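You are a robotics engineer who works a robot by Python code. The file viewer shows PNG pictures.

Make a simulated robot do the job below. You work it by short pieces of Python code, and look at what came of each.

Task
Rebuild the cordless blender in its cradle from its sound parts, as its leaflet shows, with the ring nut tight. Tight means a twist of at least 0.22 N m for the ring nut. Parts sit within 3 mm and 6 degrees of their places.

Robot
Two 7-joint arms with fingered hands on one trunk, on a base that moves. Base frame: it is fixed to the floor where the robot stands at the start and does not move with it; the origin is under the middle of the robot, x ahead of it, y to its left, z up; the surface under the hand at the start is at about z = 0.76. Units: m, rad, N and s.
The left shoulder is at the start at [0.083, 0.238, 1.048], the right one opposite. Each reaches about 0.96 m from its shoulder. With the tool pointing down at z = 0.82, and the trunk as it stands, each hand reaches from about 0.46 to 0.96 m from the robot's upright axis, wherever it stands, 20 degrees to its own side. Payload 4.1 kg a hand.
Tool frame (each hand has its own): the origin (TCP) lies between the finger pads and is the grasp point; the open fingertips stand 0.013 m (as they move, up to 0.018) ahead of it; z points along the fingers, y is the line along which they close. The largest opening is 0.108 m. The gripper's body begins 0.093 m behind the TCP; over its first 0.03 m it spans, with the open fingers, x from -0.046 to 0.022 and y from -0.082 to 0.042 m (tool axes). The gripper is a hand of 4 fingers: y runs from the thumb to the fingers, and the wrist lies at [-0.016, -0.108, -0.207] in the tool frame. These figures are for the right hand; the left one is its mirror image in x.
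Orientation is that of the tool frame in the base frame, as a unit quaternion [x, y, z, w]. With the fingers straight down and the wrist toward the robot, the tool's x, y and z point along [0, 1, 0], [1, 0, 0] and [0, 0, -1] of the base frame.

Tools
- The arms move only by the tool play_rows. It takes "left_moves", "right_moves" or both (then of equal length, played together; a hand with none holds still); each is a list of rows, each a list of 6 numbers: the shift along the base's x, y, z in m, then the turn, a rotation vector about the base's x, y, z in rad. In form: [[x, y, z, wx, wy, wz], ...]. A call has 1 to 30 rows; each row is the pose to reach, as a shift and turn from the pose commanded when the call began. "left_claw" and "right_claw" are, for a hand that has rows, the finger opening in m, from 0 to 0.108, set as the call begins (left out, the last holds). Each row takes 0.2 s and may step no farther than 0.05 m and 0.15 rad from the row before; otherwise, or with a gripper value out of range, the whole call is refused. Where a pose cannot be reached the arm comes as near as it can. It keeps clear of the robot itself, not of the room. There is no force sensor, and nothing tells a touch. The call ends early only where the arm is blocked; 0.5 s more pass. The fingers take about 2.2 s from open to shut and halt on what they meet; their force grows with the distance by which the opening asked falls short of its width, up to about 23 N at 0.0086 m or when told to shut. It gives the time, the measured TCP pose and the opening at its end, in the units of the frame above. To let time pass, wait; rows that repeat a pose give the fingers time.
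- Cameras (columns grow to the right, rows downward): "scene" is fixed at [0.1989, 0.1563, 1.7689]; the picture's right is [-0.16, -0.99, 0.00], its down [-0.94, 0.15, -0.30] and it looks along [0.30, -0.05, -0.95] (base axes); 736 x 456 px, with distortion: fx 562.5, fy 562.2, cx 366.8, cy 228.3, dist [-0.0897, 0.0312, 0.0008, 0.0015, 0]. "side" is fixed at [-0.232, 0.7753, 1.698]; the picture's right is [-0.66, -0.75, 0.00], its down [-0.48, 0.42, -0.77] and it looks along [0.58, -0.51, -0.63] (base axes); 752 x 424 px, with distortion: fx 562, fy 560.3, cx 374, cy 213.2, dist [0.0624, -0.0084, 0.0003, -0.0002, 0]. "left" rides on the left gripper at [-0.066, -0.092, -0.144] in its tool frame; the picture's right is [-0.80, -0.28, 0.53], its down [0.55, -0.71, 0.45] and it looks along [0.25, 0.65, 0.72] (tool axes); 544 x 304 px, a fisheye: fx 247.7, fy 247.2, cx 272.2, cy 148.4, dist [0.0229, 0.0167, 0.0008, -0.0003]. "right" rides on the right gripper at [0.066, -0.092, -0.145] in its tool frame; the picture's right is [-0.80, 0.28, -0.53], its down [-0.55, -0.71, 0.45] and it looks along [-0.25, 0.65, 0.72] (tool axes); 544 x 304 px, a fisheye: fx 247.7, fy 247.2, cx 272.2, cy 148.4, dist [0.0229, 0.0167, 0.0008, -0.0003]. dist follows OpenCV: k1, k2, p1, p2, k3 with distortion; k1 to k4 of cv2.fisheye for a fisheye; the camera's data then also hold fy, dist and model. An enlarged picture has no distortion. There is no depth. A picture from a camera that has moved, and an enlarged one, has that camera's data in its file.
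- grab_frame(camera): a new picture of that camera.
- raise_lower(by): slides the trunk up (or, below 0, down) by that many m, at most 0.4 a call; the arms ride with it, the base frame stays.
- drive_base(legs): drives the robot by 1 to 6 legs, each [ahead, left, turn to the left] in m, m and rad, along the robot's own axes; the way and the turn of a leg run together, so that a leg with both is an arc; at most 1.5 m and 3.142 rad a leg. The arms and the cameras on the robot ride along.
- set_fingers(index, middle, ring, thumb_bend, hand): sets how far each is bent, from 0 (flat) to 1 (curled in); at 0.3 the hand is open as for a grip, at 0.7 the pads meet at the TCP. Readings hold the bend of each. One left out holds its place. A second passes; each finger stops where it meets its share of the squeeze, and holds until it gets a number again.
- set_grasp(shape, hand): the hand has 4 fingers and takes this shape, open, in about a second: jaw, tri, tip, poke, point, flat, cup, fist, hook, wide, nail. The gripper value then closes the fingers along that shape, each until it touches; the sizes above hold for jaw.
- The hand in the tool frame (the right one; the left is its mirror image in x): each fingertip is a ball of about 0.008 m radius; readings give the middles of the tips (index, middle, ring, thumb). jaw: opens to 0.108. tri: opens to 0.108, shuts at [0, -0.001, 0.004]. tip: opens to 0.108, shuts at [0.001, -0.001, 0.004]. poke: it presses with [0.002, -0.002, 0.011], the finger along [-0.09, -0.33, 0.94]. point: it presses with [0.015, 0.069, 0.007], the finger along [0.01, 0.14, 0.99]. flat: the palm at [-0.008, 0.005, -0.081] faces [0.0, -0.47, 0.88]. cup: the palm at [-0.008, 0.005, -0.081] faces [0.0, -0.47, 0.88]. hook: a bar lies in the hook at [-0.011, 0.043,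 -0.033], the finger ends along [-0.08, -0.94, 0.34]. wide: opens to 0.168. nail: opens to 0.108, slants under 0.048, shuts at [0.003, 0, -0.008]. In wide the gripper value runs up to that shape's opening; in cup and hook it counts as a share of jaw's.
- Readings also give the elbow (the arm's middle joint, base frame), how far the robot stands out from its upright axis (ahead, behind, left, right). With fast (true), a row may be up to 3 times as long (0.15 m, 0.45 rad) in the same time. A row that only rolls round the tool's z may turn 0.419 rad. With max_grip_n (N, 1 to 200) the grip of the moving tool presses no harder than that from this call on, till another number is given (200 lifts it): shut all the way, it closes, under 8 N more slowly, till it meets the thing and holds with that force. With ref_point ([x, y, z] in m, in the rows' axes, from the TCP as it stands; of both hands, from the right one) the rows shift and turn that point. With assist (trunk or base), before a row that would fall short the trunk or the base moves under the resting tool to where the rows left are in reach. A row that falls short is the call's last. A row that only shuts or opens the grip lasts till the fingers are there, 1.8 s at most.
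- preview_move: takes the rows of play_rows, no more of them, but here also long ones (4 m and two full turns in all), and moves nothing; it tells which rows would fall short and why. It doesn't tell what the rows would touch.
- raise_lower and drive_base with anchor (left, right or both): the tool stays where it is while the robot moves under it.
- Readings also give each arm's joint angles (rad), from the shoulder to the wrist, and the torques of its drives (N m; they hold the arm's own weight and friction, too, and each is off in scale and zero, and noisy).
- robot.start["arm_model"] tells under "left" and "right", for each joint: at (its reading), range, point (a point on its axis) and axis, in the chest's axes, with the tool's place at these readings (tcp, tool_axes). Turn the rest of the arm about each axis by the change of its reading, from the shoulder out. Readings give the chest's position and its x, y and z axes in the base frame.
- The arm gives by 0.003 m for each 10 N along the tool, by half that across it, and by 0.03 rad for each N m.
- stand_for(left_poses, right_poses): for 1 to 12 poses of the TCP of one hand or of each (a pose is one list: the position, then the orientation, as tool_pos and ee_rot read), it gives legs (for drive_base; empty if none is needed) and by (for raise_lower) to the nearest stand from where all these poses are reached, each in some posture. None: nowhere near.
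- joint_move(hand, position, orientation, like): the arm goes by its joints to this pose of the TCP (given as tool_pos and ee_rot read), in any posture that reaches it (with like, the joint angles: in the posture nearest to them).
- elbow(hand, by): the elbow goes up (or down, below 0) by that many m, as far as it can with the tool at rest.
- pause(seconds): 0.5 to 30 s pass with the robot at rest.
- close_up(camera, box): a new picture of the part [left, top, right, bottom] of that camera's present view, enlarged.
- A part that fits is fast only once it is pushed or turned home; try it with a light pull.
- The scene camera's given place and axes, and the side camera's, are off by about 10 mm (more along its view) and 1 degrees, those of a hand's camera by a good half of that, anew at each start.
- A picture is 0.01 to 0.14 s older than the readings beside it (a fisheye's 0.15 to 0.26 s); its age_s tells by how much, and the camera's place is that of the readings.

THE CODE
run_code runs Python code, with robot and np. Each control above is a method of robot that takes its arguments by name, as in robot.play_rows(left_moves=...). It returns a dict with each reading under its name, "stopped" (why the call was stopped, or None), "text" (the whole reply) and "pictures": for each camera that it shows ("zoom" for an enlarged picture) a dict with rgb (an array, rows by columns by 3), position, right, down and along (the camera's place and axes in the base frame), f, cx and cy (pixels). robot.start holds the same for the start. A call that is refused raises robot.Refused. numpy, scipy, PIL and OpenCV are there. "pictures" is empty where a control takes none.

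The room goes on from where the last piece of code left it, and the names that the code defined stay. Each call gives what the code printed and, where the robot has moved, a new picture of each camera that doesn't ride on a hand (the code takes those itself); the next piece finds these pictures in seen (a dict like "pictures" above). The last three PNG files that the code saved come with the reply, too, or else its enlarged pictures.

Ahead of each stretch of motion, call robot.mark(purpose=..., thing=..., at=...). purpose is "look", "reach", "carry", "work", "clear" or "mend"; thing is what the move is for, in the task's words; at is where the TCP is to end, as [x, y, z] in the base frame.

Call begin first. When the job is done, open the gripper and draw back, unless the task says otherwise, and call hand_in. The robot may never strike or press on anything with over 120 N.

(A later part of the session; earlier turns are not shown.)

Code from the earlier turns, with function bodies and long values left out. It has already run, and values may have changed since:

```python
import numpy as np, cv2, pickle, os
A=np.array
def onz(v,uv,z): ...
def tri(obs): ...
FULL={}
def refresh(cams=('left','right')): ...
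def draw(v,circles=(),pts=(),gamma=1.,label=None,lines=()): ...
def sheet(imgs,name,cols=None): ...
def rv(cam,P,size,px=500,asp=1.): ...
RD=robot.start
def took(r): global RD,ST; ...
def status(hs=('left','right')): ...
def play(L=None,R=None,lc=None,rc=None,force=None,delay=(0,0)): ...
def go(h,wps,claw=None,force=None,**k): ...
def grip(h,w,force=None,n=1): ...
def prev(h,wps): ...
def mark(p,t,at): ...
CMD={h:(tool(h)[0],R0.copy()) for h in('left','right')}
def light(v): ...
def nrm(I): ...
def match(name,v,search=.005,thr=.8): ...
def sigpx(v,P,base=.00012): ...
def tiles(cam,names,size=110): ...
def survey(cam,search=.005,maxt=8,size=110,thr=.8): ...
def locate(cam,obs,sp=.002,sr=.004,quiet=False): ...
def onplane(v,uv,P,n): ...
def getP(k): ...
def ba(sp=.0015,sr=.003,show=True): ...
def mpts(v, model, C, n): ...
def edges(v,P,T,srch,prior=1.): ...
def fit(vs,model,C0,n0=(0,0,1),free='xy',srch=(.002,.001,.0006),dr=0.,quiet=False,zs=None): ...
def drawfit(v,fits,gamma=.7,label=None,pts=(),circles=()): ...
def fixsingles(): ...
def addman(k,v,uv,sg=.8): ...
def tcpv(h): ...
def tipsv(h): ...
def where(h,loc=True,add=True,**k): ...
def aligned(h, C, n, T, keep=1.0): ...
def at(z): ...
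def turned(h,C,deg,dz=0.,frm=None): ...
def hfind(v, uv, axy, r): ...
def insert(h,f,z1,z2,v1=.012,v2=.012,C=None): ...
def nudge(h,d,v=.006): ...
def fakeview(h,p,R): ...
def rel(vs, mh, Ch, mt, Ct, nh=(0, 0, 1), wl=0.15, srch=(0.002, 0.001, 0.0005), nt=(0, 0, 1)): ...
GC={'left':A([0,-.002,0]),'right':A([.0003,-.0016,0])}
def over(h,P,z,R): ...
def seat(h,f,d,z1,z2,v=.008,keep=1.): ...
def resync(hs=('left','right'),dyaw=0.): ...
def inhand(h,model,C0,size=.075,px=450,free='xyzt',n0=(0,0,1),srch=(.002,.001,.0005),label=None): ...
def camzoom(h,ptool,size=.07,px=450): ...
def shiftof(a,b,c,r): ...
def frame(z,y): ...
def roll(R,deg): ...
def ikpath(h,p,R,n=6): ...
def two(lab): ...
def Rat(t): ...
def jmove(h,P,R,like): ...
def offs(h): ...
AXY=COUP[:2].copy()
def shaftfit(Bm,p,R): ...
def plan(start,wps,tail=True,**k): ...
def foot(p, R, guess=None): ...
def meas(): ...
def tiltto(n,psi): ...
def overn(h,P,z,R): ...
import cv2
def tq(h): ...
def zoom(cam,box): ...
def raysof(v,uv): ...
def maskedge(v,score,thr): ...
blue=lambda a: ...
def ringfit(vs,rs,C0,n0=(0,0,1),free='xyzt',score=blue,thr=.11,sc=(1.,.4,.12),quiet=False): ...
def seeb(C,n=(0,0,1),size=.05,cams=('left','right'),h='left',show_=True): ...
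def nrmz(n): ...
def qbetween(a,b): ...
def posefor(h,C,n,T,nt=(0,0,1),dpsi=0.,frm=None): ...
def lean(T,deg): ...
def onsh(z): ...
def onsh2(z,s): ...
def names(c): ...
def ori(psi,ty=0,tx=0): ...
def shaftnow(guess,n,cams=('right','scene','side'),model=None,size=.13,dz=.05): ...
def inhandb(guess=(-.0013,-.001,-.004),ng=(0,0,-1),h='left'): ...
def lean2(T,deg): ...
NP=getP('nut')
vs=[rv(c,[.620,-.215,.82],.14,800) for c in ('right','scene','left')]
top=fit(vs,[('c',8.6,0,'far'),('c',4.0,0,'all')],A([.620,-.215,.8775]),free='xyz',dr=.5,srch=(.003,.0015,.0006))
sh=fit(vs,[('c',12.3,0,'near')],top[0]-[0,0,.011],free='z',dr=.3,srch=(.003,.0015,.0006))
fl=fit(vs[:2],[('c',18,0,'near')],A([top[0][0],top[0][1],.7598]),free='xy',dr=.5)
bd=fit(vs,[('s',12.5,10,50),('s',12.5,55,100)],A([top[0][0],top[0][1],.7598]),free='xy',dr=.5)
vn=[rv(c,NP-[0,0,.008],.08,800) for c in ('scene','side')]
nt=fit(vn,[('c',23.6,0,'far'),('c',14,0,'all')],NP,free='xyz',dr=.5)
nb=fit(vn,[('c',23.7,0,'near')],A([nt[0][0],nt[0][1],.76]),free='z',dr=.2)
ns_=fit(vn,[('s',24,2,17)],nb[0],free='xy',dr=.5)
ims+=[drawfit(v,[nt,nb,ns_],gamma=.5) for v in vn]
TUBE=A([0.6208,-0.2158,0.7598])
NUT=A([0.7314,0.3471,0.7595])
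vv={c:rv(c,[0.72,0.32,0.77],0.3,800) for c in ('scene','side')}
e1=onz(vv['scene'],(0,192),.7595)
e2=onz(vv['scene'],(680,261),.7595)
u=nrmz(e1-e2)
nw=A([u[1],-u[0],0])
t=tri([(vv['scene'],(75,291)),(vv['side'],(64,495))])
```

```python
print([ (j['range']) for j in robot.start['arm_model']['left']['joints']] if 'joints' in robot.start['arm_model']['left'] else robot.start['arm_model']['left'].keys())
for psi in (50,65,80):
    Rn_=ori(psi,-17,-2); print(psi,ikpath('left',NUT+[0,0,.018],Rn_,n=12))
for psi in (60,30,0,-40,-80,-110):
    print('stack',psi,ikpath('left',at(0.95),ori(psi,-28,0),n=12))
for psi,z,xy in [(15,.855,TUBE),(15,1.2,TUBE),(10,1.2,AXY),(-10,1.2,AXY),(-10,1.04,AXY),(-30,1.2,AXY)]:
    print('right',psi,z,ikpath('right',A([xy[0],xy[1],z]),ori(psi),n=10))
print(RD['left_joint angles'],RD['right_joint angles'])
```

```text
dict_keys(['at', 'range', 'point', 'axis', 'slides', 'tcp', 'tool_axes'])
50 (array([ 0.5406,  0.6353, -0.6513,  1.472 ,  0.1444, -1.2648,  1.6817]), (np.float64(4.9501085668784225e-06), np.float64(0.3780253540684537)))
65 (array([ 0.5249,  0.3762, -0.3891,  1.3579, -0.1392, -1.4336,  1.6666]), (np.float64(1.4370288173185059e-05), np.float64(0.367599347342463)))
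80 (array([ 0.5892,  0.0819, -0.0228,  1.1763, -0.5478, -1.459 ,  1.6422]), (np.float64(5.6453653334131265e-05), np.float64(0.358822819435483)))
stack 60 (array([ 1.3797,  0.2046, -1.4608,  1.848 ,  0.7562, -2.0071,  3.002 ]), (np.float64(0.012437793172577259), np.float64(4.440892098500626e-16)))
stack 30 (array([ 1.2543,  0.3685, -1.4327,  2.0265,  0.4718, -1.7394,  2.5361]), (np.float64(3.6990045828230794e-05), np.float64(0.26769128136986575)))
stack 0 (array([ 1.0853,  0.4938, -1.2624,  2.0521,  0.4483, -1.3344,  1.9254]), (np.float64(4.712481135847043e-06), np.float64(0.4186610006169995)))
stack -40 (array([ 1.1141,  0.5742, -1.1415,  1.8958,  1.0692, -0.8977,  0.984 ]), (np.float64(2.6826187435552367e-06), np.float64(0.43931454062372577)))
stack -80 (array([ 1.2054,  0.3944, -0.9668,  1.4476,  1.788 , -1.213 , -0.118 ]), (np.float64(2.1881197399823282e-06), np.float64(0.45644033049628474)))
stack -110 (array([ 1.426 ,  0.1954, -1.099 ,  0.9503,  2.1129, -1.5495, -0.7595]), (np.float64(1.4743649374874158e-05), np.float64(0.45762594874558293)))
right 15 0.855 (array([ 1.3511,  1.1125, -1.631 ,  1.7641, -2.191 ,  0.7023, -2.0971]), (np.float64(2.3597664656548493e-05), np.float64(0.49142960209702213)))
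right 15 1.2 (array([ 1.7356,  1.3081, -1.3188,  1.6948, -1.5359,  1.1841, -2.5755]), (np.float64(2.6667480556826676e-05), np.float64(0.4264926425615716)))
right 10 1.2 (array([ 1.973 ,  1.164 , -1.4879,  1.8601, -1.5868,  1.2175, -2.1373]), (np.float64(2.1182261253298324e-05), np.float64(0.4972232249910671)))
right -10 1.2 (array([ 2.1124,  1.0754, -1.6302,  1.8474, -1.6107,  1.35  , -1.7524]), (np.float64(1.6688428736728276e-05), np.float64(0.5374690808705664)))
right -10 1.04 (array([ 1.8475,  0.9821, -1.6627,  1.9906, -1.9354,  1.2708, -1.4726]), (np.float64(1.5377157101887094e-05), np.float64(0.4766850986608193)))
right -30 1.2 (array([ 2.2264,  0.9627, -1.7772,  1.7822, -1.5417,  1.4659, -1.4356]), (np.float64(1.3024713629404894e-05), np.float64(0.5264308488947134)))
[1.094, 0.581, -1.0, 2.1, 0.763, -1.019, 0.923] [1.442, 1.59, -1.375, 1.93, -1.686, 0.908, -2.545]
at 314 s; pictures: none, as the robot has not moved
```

```python
pc,Rc=CMD['left']; dx=np.cross(Rc[:,1],[0,0,1.]); dx=nrmz(dx*np.sign(dx@Rc[:,0]))
w_a=[(pc+dx*.028+[0,0,.010],Rc),(pc+dx*.04+[-.02,.07,.01],ori(-30,-8,-8))]
mark('clear','second bearing',w_a[-1][0])
grip('left',0.032,n=3)
go('left',w_a,v=.022,blend=.02)
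refresh(['right','scene','side'])
fb2,vs=seeb(A([0.5668,-0.1177,1.0477]),cams=('right','scene'),size=.06)
Rnut=ori(65,-17,-2)
GC['left']=A([0.0005,-0.0025,0.004])
def gpose(h,P,R,gc=None): return A(P,float)-offs(h)-R@(GC[h] if gc is None else A(gc)),R
NG=NUT+[0,0,.0142]
wl=[(A([0.60,0.22,0.99]),ori(25,-14,-2)),(gpose('left',NG+[-.03,.02,.13],Rnut)[0],Rnut),gpose('left',NG+[0,0,.05],Rnut),gpose('left',NG+[0,0,.024],Rnut)]
prev('left',wl)
Rt=ori(15,0,-2); GC['right']=A([-0.0003,-0.001,0.004])
TG=TUBE+[0,0,.089]
wr=[gpose('right',TG+[0,-.02,.12],Rt),gpose('right',TG+[0,0,.05],Rt),gpose('right',TG,Rt)]
prev('right',wr)
```

```text
ring [ 0.5671 -0.1179  1.0466] tilt [-0.1 -1.3] inl 423/871
in tool [-1.9  -1.03  1.81] n tool deg [-13.2  18.6]
every row is in reach
left fingertips at the last pose, as now bent (base frame): [[0.74, 0.371, 0.811], [0.707, 0.354, 0.848], [0.688, 0.359, 0.851], [0.719, 0.328, 0.809]]
every row is in reach
right fingertips at the last pose, as now bent (base frame): [[0.651, -0.206, 0.862], [0.618, -0.224, 0.904], [0.619, -0.242, 0.913], [0.591, -0.223, 0.861]]
at 318 s; pictures: scene, side, a.png
```

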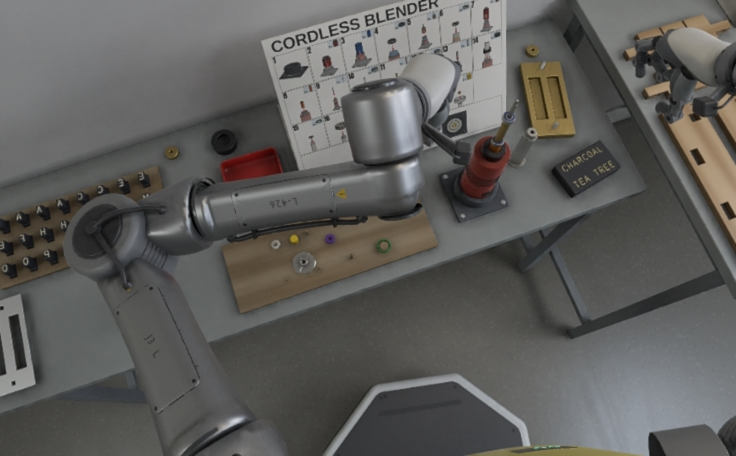

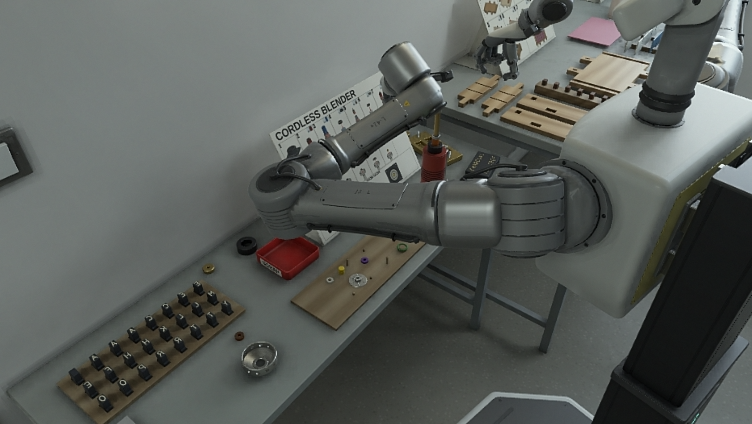

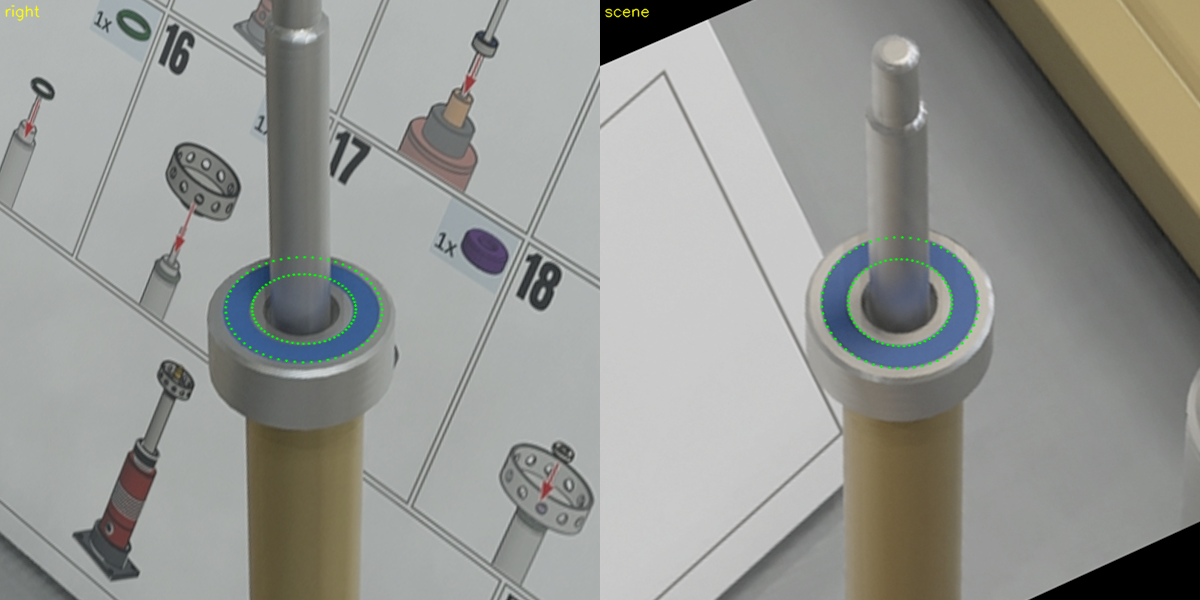

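```python
TL=tri([(FULL['scene'],(262,40)),(FULL['side'],(270,133))]); BL=tri([(FULL['scene'],(303,186)),(FULL['side'],(324,246))]); print(TL,BL)
TLp,BLp=TL[0],BL[0]; ev=nrmz(TLp-BLp); eu=-u; en=nrmz(np.cross(ev,eu)); Lh=np.linalg.norm(TLp-BLp)
def dleaf(P):
    d=P-BLp; a=np.clip(d@eu,0,.42); b=np.clip(d@ev,0,Lh); return np.linalg.norm(d-a*eu-b*ev)
def dwall(P): return (e1-P)@nw
PTSH={'cam':[-.069,-.099,-.153],'wrist':[.016,-.108,-.207],'idx':[-.01,.05,-.02],'ringk':[.035,.04,-.075],'thumb':[0,-.05,-.02]}
L=plan(CMD['left'],wl,v=.035)
for k,q in PTSH.items(): print(k,'leaf %.3f wall %.3f'%(min(dleaf(p+R@A(q)) for p,R in L+[gpose('left',NG,Rnut)]),min(dwall(p+R@A(q)) for p,R in L+[gpose('left',NG,Rnut)])))
print(len(L))
```

```text
(array([0.763 , 0.2268, 1.0253]), [0.0006174760566728116, 0.0006174760566728973]) (array([0.6186, 0.202 , 0.7608]), [0.0023762464040759414, 0.0023762464040759396])
cam leaf 0.027 wall 0.106
wrist leaf 0.117 wall 0.191
idx leaf 0.090 wall 0.030
ringk leaf 0.150 wall 0.085
thumb leaf 0.099 wall 0.097
21
at 318 s; pictures: none, as the robot has not moved
```

```python
mark('reach','tube',wr[-1][0])
took(robot.set_grasp(shape='tri',hand='right')); took(robot.set_grasp(shape='tri',hand='left'))
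play(plan(CMD['left'],wl,v=.035),plan(CMD['right'],wr,v=.022),lc=0.064,rc=0.042)
refresh(['left','right','scene','side']); p,R=where('right'); status()
mtube=[('c',8.92,113.5,'far'),('c',3.55,113.5,'all'),('s',12.45,10,45),('s',12.45,45,75),('c',18,0.2,'near')]
vs=[rv(c,TUBE+[0,0,.07],.15,700) for c in ('right','side','scene')]
f=fit(vs[:1],mtube,TUBE,free='xy'); print('grip pt in tool',np.round((f[0]+[0,0,.089]-p)@R*1e3,1),np.round(A(RD['right_fingertips'])*1e3,1).tolist())
sheet([drawfit(v,[f]) for v in vs],'a.png',cols=3)
```

```text
locate ('right', 138) n 8 in 8 med 0.40 corr mm [-0.1  1.4  0.3] deg [ 0.04  0.07 -0.09] sd mm [0.33 0.41 0.43]
right vis [ 0.621  -0.2129  0.8531] vis-cmd [-1.3  2.4 -1. ] [-0.29  0.18 -0.95] read-cmd [-1.3  1.3 -0. ] [-0.18  0.1  -0.94] w 0.0427
left pos [0.7318 0.3485 0.8024] err mm [-0.5 -0.3 -0.1] rot err deg [ 0.3  -0.19 -0.59] w 0.0633 q [ 0.72  0.77 -0.95  1.53  0.29 -1.46  2.1 ]
right pos [ 0.6211 -0.214   0.8541] err mm [-1.3  1.3 -0. ] rot err deg [-0.18  0.1  -0.94] w 0.0427 q [ 1.22  1.13 -1.45  1.81 -2.27  0.79 -2.12]
fit [ 0.6209 -0.2158  0.7598] tilt deg [ 0. -0.] ['right 69%'] 
grip pt in tool [-2.7 -1.   4.3] [[8.8, 27.1, 3.4], [-9.2, 28.5, 3.0], [-27.1, -6.6, -60.1], [-2.1, -28.9, 2.5]]
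at 325 s; pictures: scene, side
```

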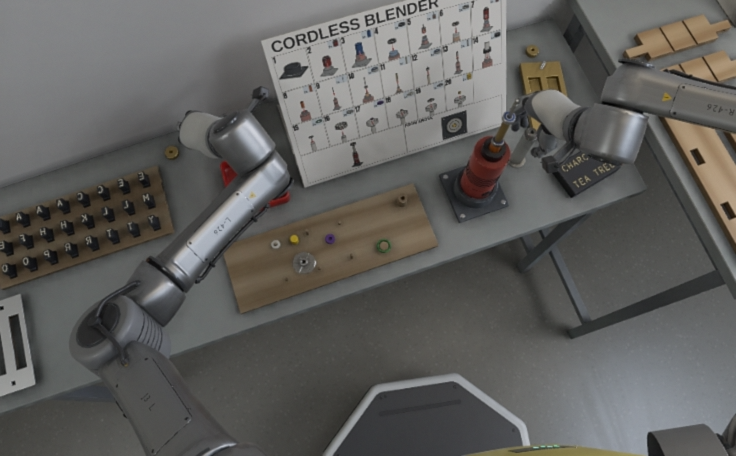

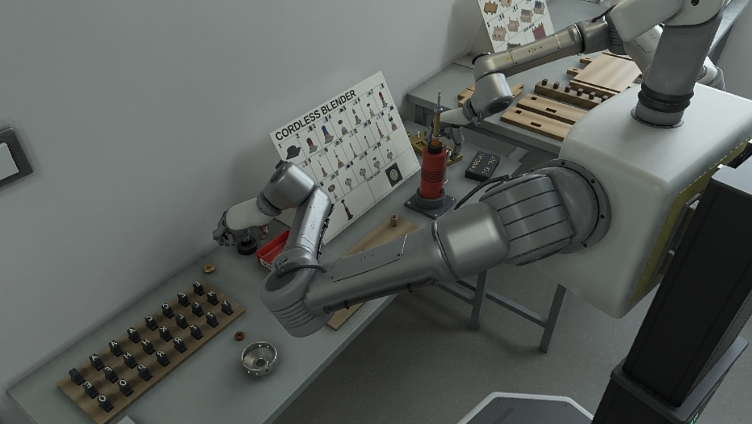

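```python
_sheet=sheet; PIC=[0]
def shw(ims,cols=None):
    PIC[0]+=1; _sheet(ims,'p%d.png'%PIC[0],cols=cols or min(3,len(ims)))
g=(f[0]+[0,0,.089]-p)@R; d=R@A([g[0]+.0003,g[1]+.001,0]); d[2]=0
pc,Rc=CMD['right']
play(None,[(pc+d*s,Rc) for s in (.5,1,1,1,1,1,1,1)],rc=0.0,force=12)
mark('carry','tube',at(1.04))
t0=tq('right'); nudge('right',[0,0,.015],v=.006); print('dtq',np.round(tq('right')-t0,2))
refresh(['right','scene','side']); p,R=where('right')
vs=[rv(c,TUBE+[0,0,.08],.15,700) for c in ('right','side','scene')]
f=fit(vs[:1]+vs[2:],mtube,TUBE+[0,0,.015],free='xyzt'); print('grip pt in tool',np.round((f[0]+f[1]*.089-p)@R*1e3,1),np.round(np.degrees(f[1]@R),1),RD['right_width'],np.round(A(RD['right_fingertips'])*1e3,1).tolist())
shw([drawfit(v,[f]) for v in vs])
```

```text
dtq [ 0.65  0.78  0.26 -0.09  0.12 -0.09  0.03]
locate ('right', 140) n 8 in 8 med 0.35 corr mm [ 0.   0.2 -0.2] deg [0.07 0.06 0.11] sd mm [0.4  0.5  0.61]
right vis [ 0.6221 -0.2162  0.8675] vis-cmd [-0.9  1.4 -1.6] [-0.25  0.22 -0.91] read-cmd [-1.7  1.5 -0.2] [-0.29  0.33 -0.87] w 0.0177
fit [ 0.6214 -0.217   0.7749] tilt deg [-0.52  0.9 ] ['right 74%', 'scene 74%'] 
grip pt in tool [ 0.9 -1.5  3.5] [  0.8   1.4 -57.3] 0.0177 [[9.4, 13.5, 3.7], [-8.1, 13.4, 2.5], [-26.6, -4.3, -70.9], [-0.9, -18.5, 2.6]]
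at 328 s; pictures: scene, side
```

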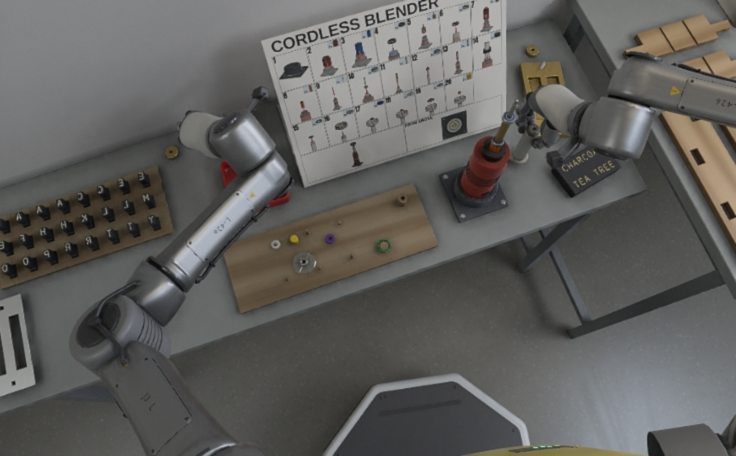

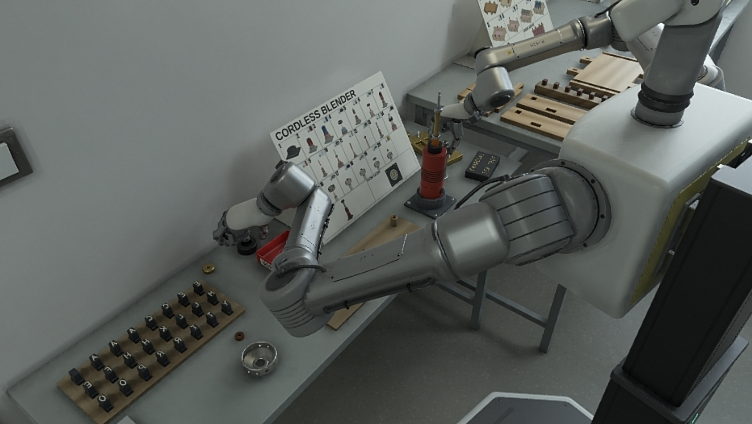

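```python
def shw(ims,cols=None):
    cols=cols or min(3,len(ims)); PIC[0]+=1
    ims=[cv2.resize(i,(600,int(600*i.shape[0]/i.shape[1])),interpolation=cv2.INTER_AREA) if i.shape[1]*cols>1900 else i for i in ims]
    _sheet(ims,'p%d.png'%PIC[0],cols=cols)
shw([drawfit(v,[f]) for v in vs])
```

```text
at 328 s; pictures: p2.png
```

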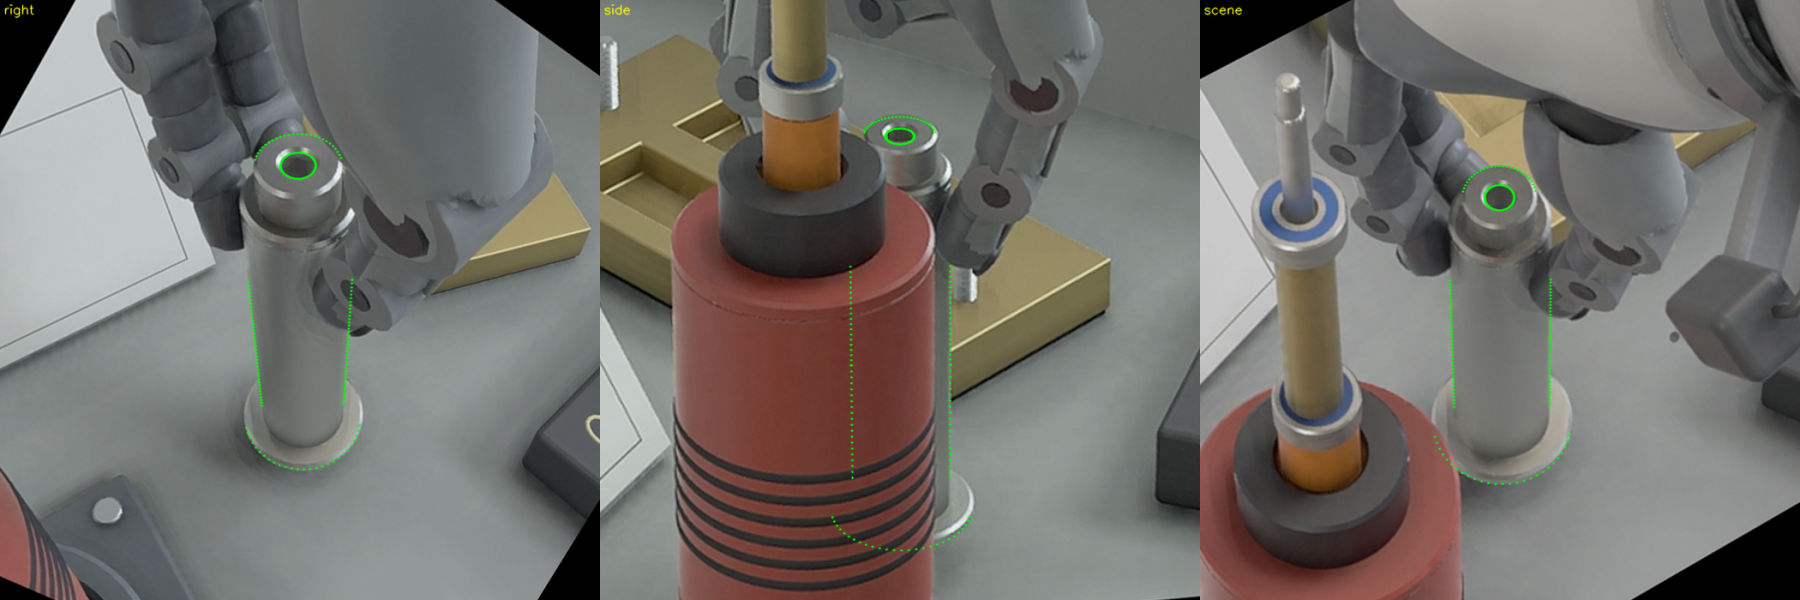

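```python
FT=f; nv=A([0,0,1.]); B2=fb2[0]
pc,Rc=CMD['right']
Wt=lambda z,xy=B2:posefor('right',FT[0],FT[1],[xy[0],xy[1],z],nv,dpsi=-5)
wps=[(pc+[0,0,.06],Rc),Wt(1.10,[0.612,-0.20]),Wt(1.122,[0.585,-0.15]),Wt(1.118),Wt(1.10),Wt(1.058)]
prev('right',wps)
L=plan(CMD['right'],wps,v=.03,blend=.015)
print([np.round(x[0]-Wt(0)[0],3).tolist() for x in L[-12:]])
```

```text
every row is in reach
right fingertips at the last pose, as now bent (base frame): [[0.581, -0.107, 1.148], [0.583, -0.125, 1.149], [0.567, -0.147, 1.222], [0.55, -0.123, 1.148]]
[[0.048, -0.087, 1.017], [0.047, -0.085, 1.047], [0.046, -0.083, 1.076], [0.042, -0.077, 1.102], [0.029, -0.053, 1.113], [0.016, -0.028, 1.121], [0.002, -0.003, 1.118], [0.0, 0.0, 1.09], [0.0, 0.0, 1.068], [0.0, 0.0, 1.058], [0.0, 0.0, 1.058], [0.0, 0.0, 1.058]]
at 328 s; pictures: scene, side
```

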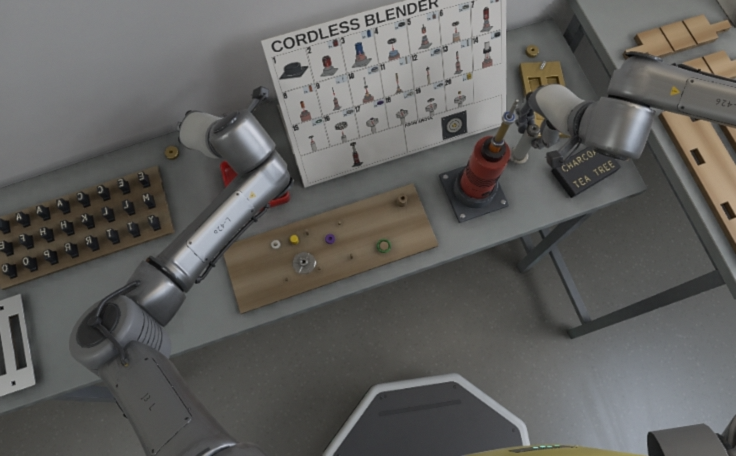

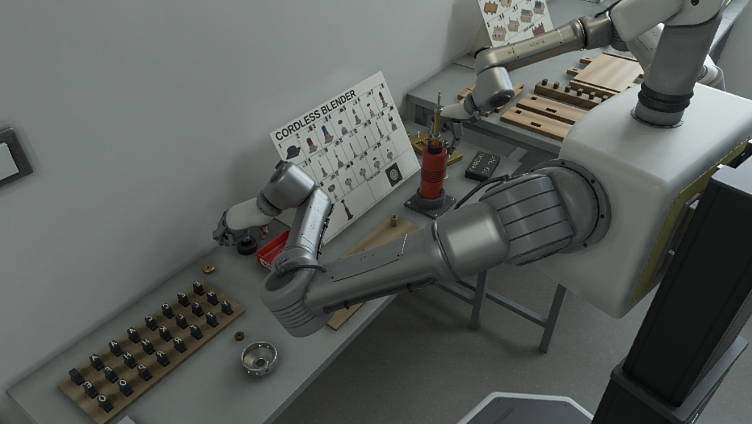

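```python
wps=[(pc+[0,0,.06],Rc),Wt(1.09,[0.612,-0.20]),Wt(1.122,[0.585,-0.15]),Wt(1.116),Wt(1.104)]
go('right',wps,v=.03,blend=.025)
refresh(['right','scene','side']); p,R=where('right')
mt2=[('s',12.45,8,40),('s',12.45,40,72),('c',18,0.3,'near'),('c',8.92,113.5,'far'),('c',3.55,113.5,'all')]
vs=[rv(c,at(1.14),.17,800) for c in ('right','side','scene')]
f=fit(vs,mt2,A([B2[0],B2[1],1.104]),free='xyzt',srch=(.004,.002,.001,.0005)); print('grip pt in tool',np.round((f[0]+f[1]*.089-p)@R*1e3,1),np.round(np.degrees(f[1]@R),1),RD['right_width'])
shw([drawfit(v,[f]) for v in vs])
```

```text
locate ('right', 141) n 39 in 39 med 0.47 corr mm [ 0.1 -1.  -0.3] deg [ 0.05 -0.1   0.05] sd mm [0.47 0.32 0.18]
right vis [ 0.567  -0.1183  1.1977] vis-cmd [-2.4  1.9 -0.5] [-0.15  0.4  -0.57] read-cmd [-1.1  1.9  0.3] [-0.21  0.49 -0.65] w 0.0176
fit [ 0.5651 -0.1167  1.1035] tilt deg [ 1.39 -0.86] ['right 62%', 'side 68%', 'scene 32%'] 
grip pt in tool [0.1 0.1 5.3] [ -0.2   2.5 -57.2] 0.0176
at 332 s; pictures: scene, side, p3.png
```

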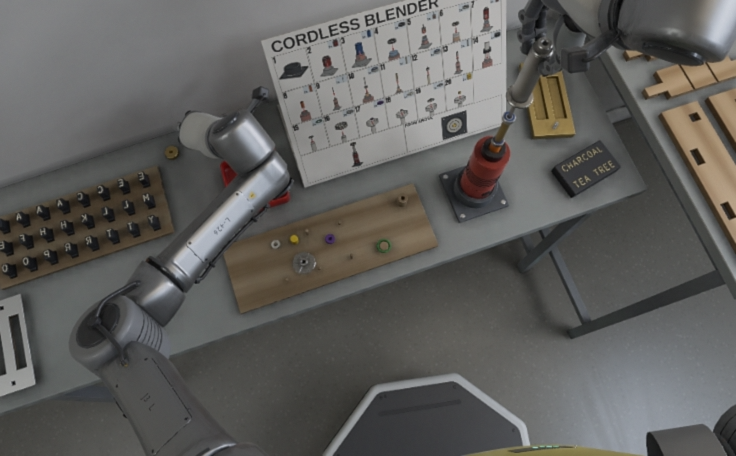

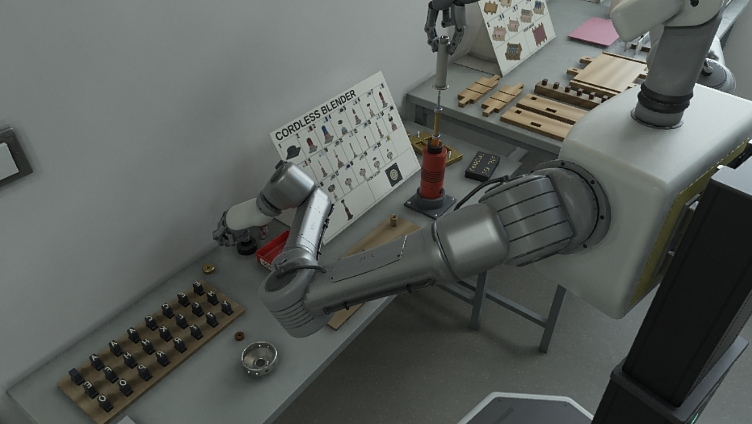

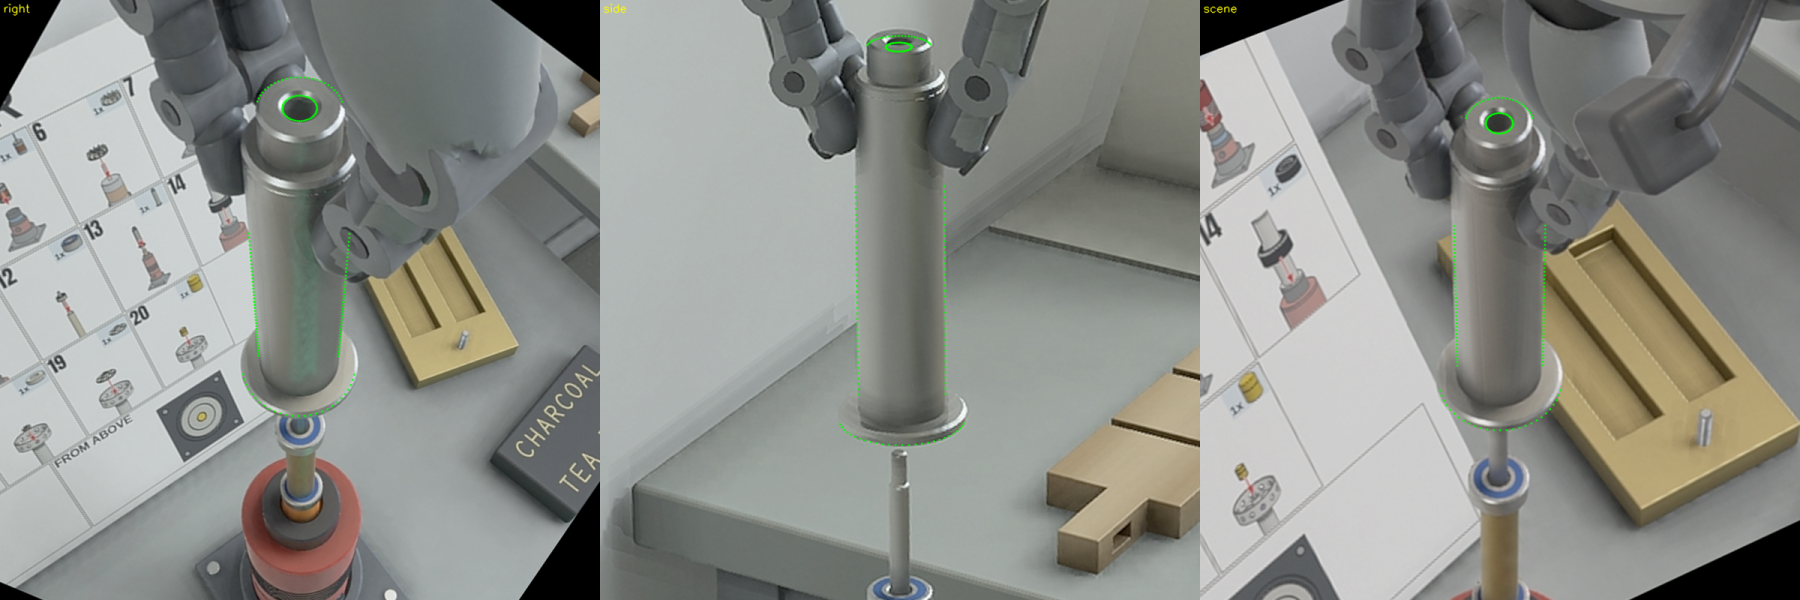

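```python
def tubefit(B,n,cams=('right','side','scene'),show_=True):
    Tp=B+n*.1145
    vt=[rv(c,Tp,.04,600) for c in cams]; vb=[rv(c,B+n*.005,.06,600) for c in cams]
    ft=fit(vt,[('c',8.9,-.55,'far'),('c',4.35,0,'all'),('s',9,-8,-1.5)],Tp,n,free='xyz',srch=(.002,.001,.0004))
    fb=fit(vb,[('c',17.9,.45,(-100,100)),('s',12.5,8,22)],B,n,free='xyz',srch=(.002,.001,.0004))
    nn=nrmz(ft[0]-fb[0]); print('len',np.linalg.norm(ft[0]-fb[0]),'tilt',np.round(np.degrees(nn[:2]),2))
    if show_: shw([drawfit(v,[ft]) for v in vt]+[drawfit(v,[fb]) for v in vb],cols=len(cams))
    return fb[0],nn,ft[0]
Bt,nt_,Tt=tubefit(f[0],f[1])
```

```text
fit [ 0.567  -0.1175  1.2195] tilt deg [ 1.39 -0.86] ['right 40%', 'side 77%', 'scene 85%'] 
fit [ 0.5651 -0.117   1.1028] tilt deg [ 1.39 -0.86] ['right 85%', 'side 82%', 'scene 40%'] 
len 0.11680818746942406 tilt [ 0.9  -0.25]
at 332 s; pictures: p4.png
```

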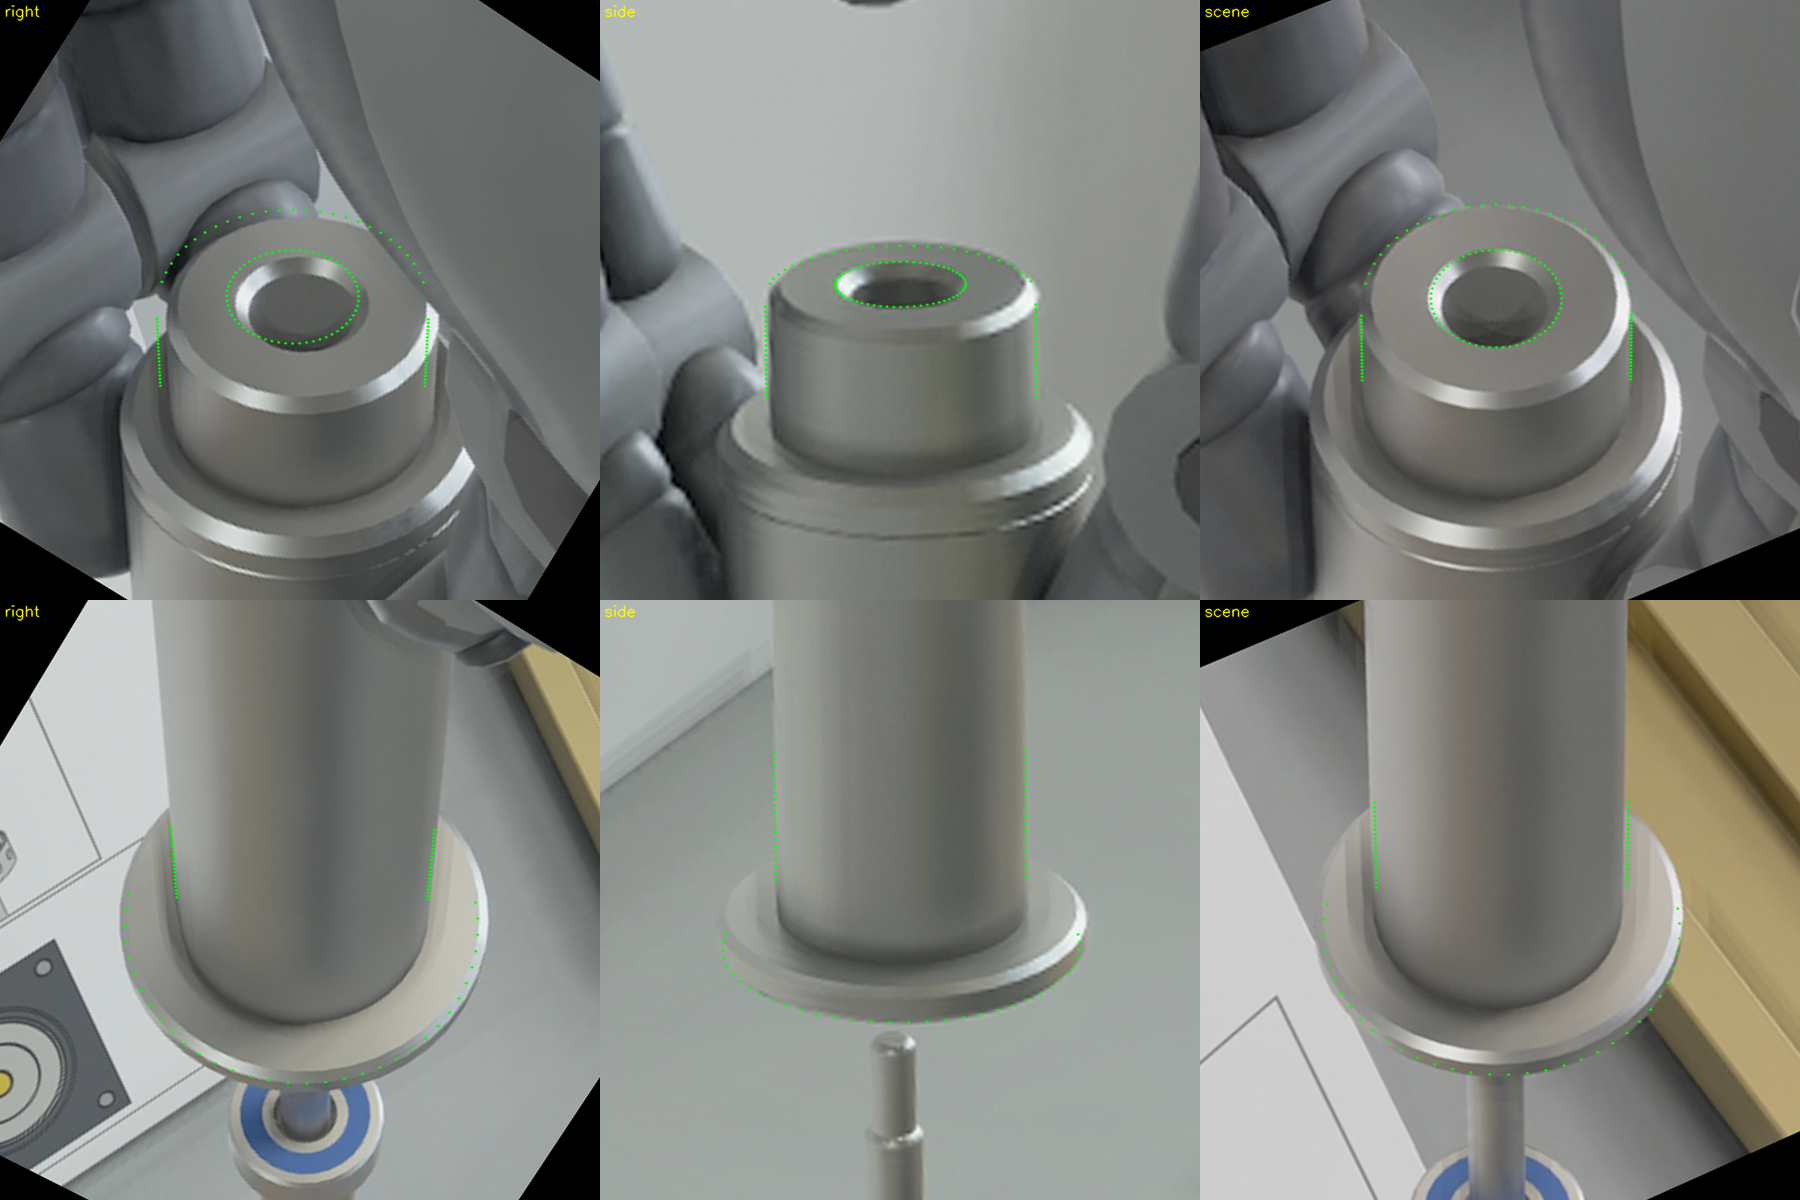

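```python
Bt=Bt+[0,0,.0008]
w1=posefor('right',Bt,nt_,[B2[0],B2[1],1.095],nv); w2=posefor('right',Bt,nt_,[B2[0],B2[1],1.0575],nv)
go('right',[w1,w2],v=.012,blend=.004)
refresh(['right','scene','side']); p,R=where('right')
Bt,nt_,Tt=tubefit(A([B2[0],B2[1],1.0567]),nv,cams=('side','scene'),show_=False)
vs=[rv(c,at(1.052),.065,600) for c in ('side','scene','right')]
mb2=[('s',9.5,-7,-1),('c',9.4,-7.5,'near')]
fb=fit(vs[:2],mb2,B2,free='xy')
mfl=[('c',17.9,.45,(-100,100)),('s',12.5,8,22)]
d,F=rel(vs,mfl,Bt,mb2,fb[0],wl=.3)
shw([drawfit(v,F[i]) for i,v in enumerate(vs)])
```

```text
locate ('right', 142) n 36 in 36 med 0.54 corr mm [0.3 0.  0.5] deg [0.04 0.03 0.12] sd mm [0.44 0.35 0.2 ]
right vis [ 0.5689 -0.1192  1.1513] vis-cmd [-0.9  1.6 -0.9] [-0.12  0.31 -0.56] read-cmd [-0.2  2.7  0. ] [-0.1   0.32 -0.5 ] w 0.0179
fit [ 0.5677 -0.1182  1.1729] tilt deg [ 0. -0.] ['side 81%', 'scene 83%'] 
fit [ 0.5679 -0.1175  1.0568] tilt deg [-0. -0.] ['side 74%', 'scene 90%'] 
len 0.11610064637409002 tilt [-0.1  -0.34]
fit [ 0.5671 -0.1181  1.0466] tilt deg [-0. -0.] ['side 92%', 'scene 38%'] 
side held [ 0.5679 -0.1175  1.0568] 87% target [ 0.5672 -0.1182  1.0466] 97% side -1.02 along -0.02 mm
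scene held [ 0.5681 -0.1175  1.0568] 89% target [ 0.5672 -0.1179  1.0466] 50% side -0.82 along 0.46 mm
right held [ 0.5681 -0.1179  1.0568] 89% target [ 0.5672 -0.1175  1.0466] 37% side -0.08 along 0.96 mm
offset mm [ 1.12 -0.01]
at 335 s; pictures: scene, side, p5.png
```

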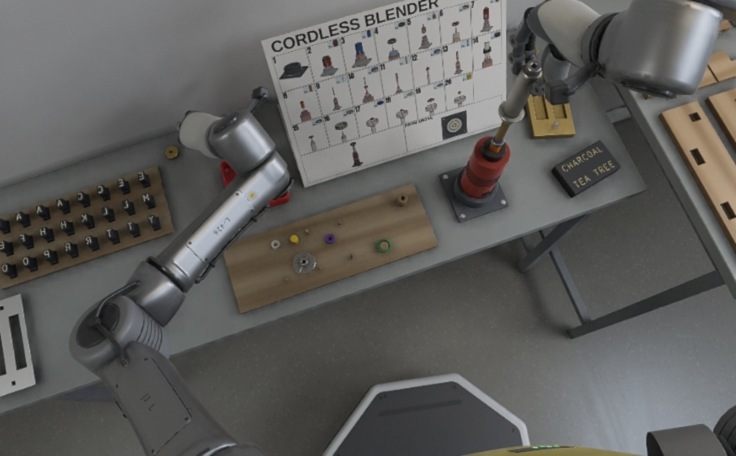

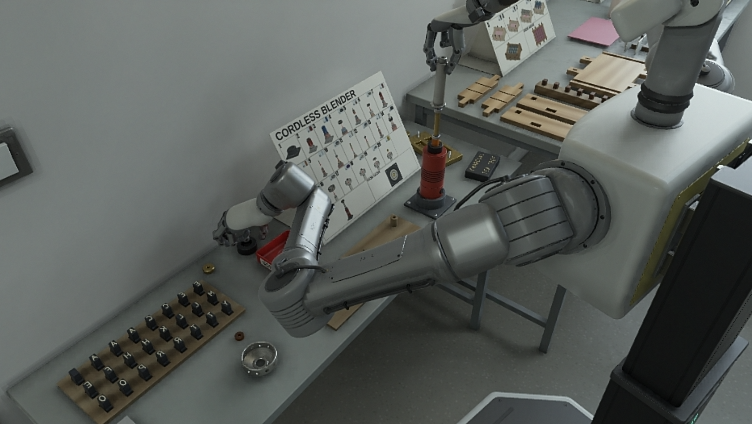

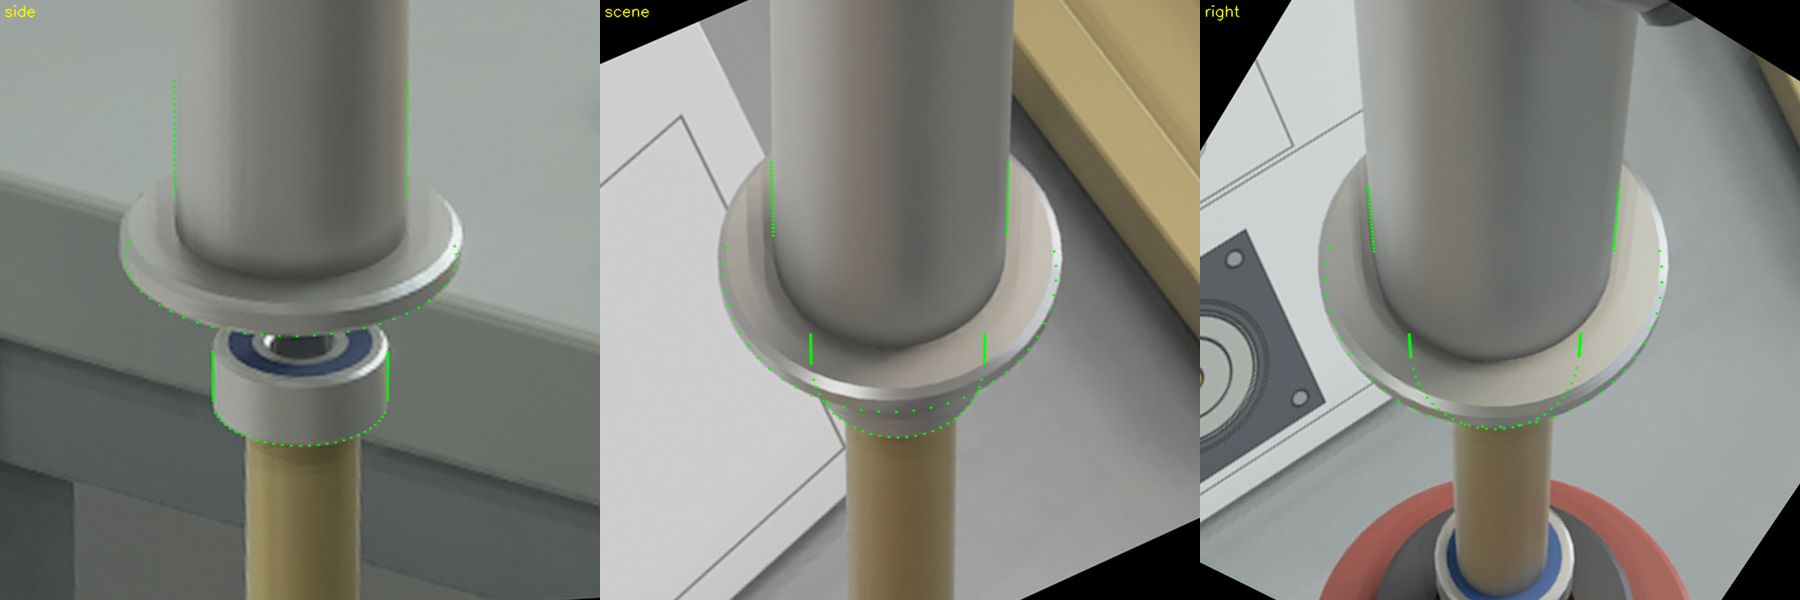

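```python
XY=Bt[:2]-[.0009,.00045]
w1=posefor('right',Bt,nt_,[*XY,1.051],nv); w2=posefor('right',Bt,nt_,[*XY,1.034],nv)
t0=tq('right'); go('right',[w1,w2],v=.004,blend=.001); print('dtq',np.round(tq('right')-t0,2))
refresh(['right','scene','side']); p,R=where('right')
Bt,nt_,Tt=tubefit(A([*XY,1.034]),nv,cams=('side','scene'),show_=False)
vs=[rv(c,at(1.05),.22,600) for c in ('side','scene')]
shw([drawfit(v,[(Bt,nt_,mt2)]) for i,v in enumerate(vs)])
```

```text
dtq [-0.41  1.11  0.2  -0.43 -0.1   0.1   0.  ]
locate ('right', 143) n 33 in 32 med 0.49 corr mm [ 1.1 -0.8  0.1] deg [ 0.04 -0.01 -0.05] sd mm [0.42 0.36 0.22]
right vis [ 0.5681 -0.1189  1.1279] vis-cmd [-1.   1.8 -1.4] [ 0.25  0.17 -0.55] read-cmd [-0.6  1.1 -0.4] [ 0.24  0.23 -0.5 ] w 0.0174
fit [ 0.5664 -0.118   1.1498] tilt deg [-0. -0.] ['side 94%', 'scene 79%'] 
fit [ 0.5672 -0.1168  1.0338] tilt deg [-0.  0.] ['side 82%', 'scene 89%'] 
len 0.11603223748313181 tilt [-0.39 -0.55]
at 337 s; pictures: scene, side, p6.png
```

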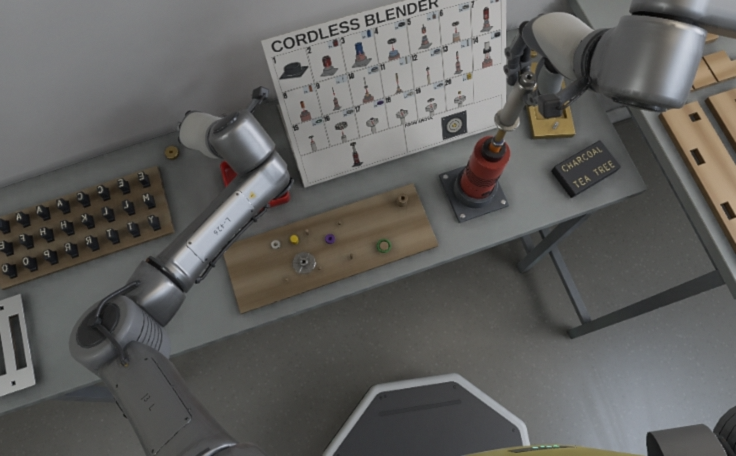

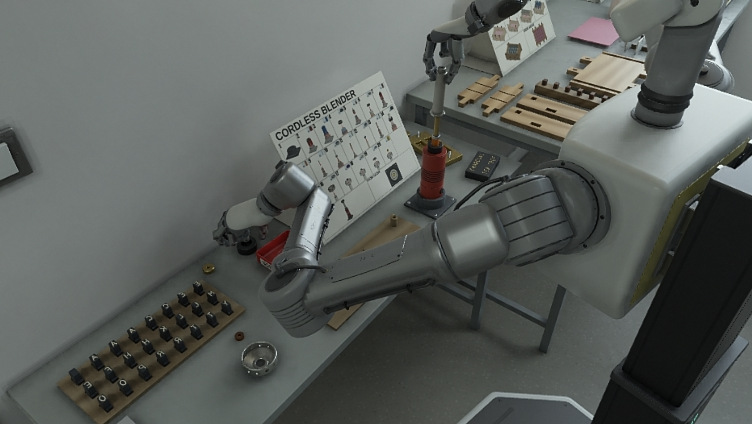

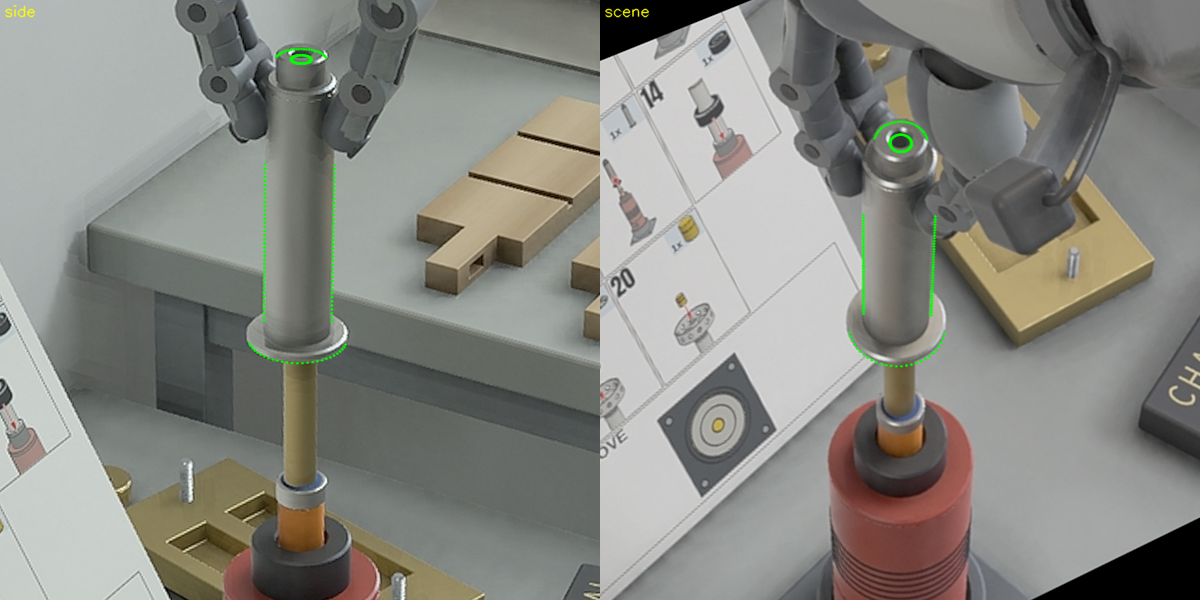

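```python
XY=A([0.5668,-0.1182])
w1=posefor('right',Bt,nt_,[*XY,1.0],nv); w2=posefor('right',Bt,nt_,[*XY,0.984],nv)
t0=tq('right'); go('right',[w1,w2],v=.007,blend=.005); print('dtq',np.round(tq('right')-t0,2))
refresh(['right','scene','side']); p,R=where('right')
Bt,nt_,Tt=tubefit(A([*XY,0.984]),nv,cams=('side','scene'),show_=False)
vs=[rv(c,at(.978),.065,600) for c in ('side','scene','right')]
fb=fit(vs[:2],mb2,A([0.5665,-0.1185,0.9732]),free='xy')
d,F=rel(vs[:2],mfl,Bt,mb2,fb[0],wl=.5)
shw([drawfit(v,F[i]) for i,v in enumerate(vs[:2])]+[draw(rv('right',Tt,.05,600))])
```

```text
dtq [ 1.    0.26  0.27  1.88 -0.03  0.1   0.05]
locate ('right', 144) n 30 in 30 med 0.50 corr mm [ 0.1 -0.9  0.1] deg [ 0.01  0.01 -0.05] sd mm [0.31 0.33 0.23]
right vis [ 0.5682 -0.1185  1.0787] vis-cmd [-1.2  2.6 -0.9] [ 0.02  0.24 -0.57] read-cmd [-0.8  3.6 -0.9] [ 0.1   0.26 -0.52] w 0.0173
fit [ 0.5674 -0.1181  1.1001] tilt deg [ 0. -0.] ['side 89%', 'scene 59%'] 
fit [ 0.5664 -0.1173  0.9846] tilt deg [-0. -0.] ['side 81%', 'scene 90%'] 
len 0.11551916361970896 tilt [ 0.5  -0.38]
fit [ 0.5668 -0.1185  0.9732] tilt deg [-0. -0.] ['side 97%', 'scene 52%'] 
side held [ 0.5664 -0.1173  0.9846] 86% target [ 0.5666 -0.1184  0.9732] 95% side -0.57 along -1.00 mm
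scene held [ 0.5666 -0.1174  0.9846] 85% target [ 0.5669 -0.1185  0.9732] 44% side -0.78 along -0.88 mm
offset mm [-0.25  1.14]
at 340 s; pictures: scene, side, p7.png
```

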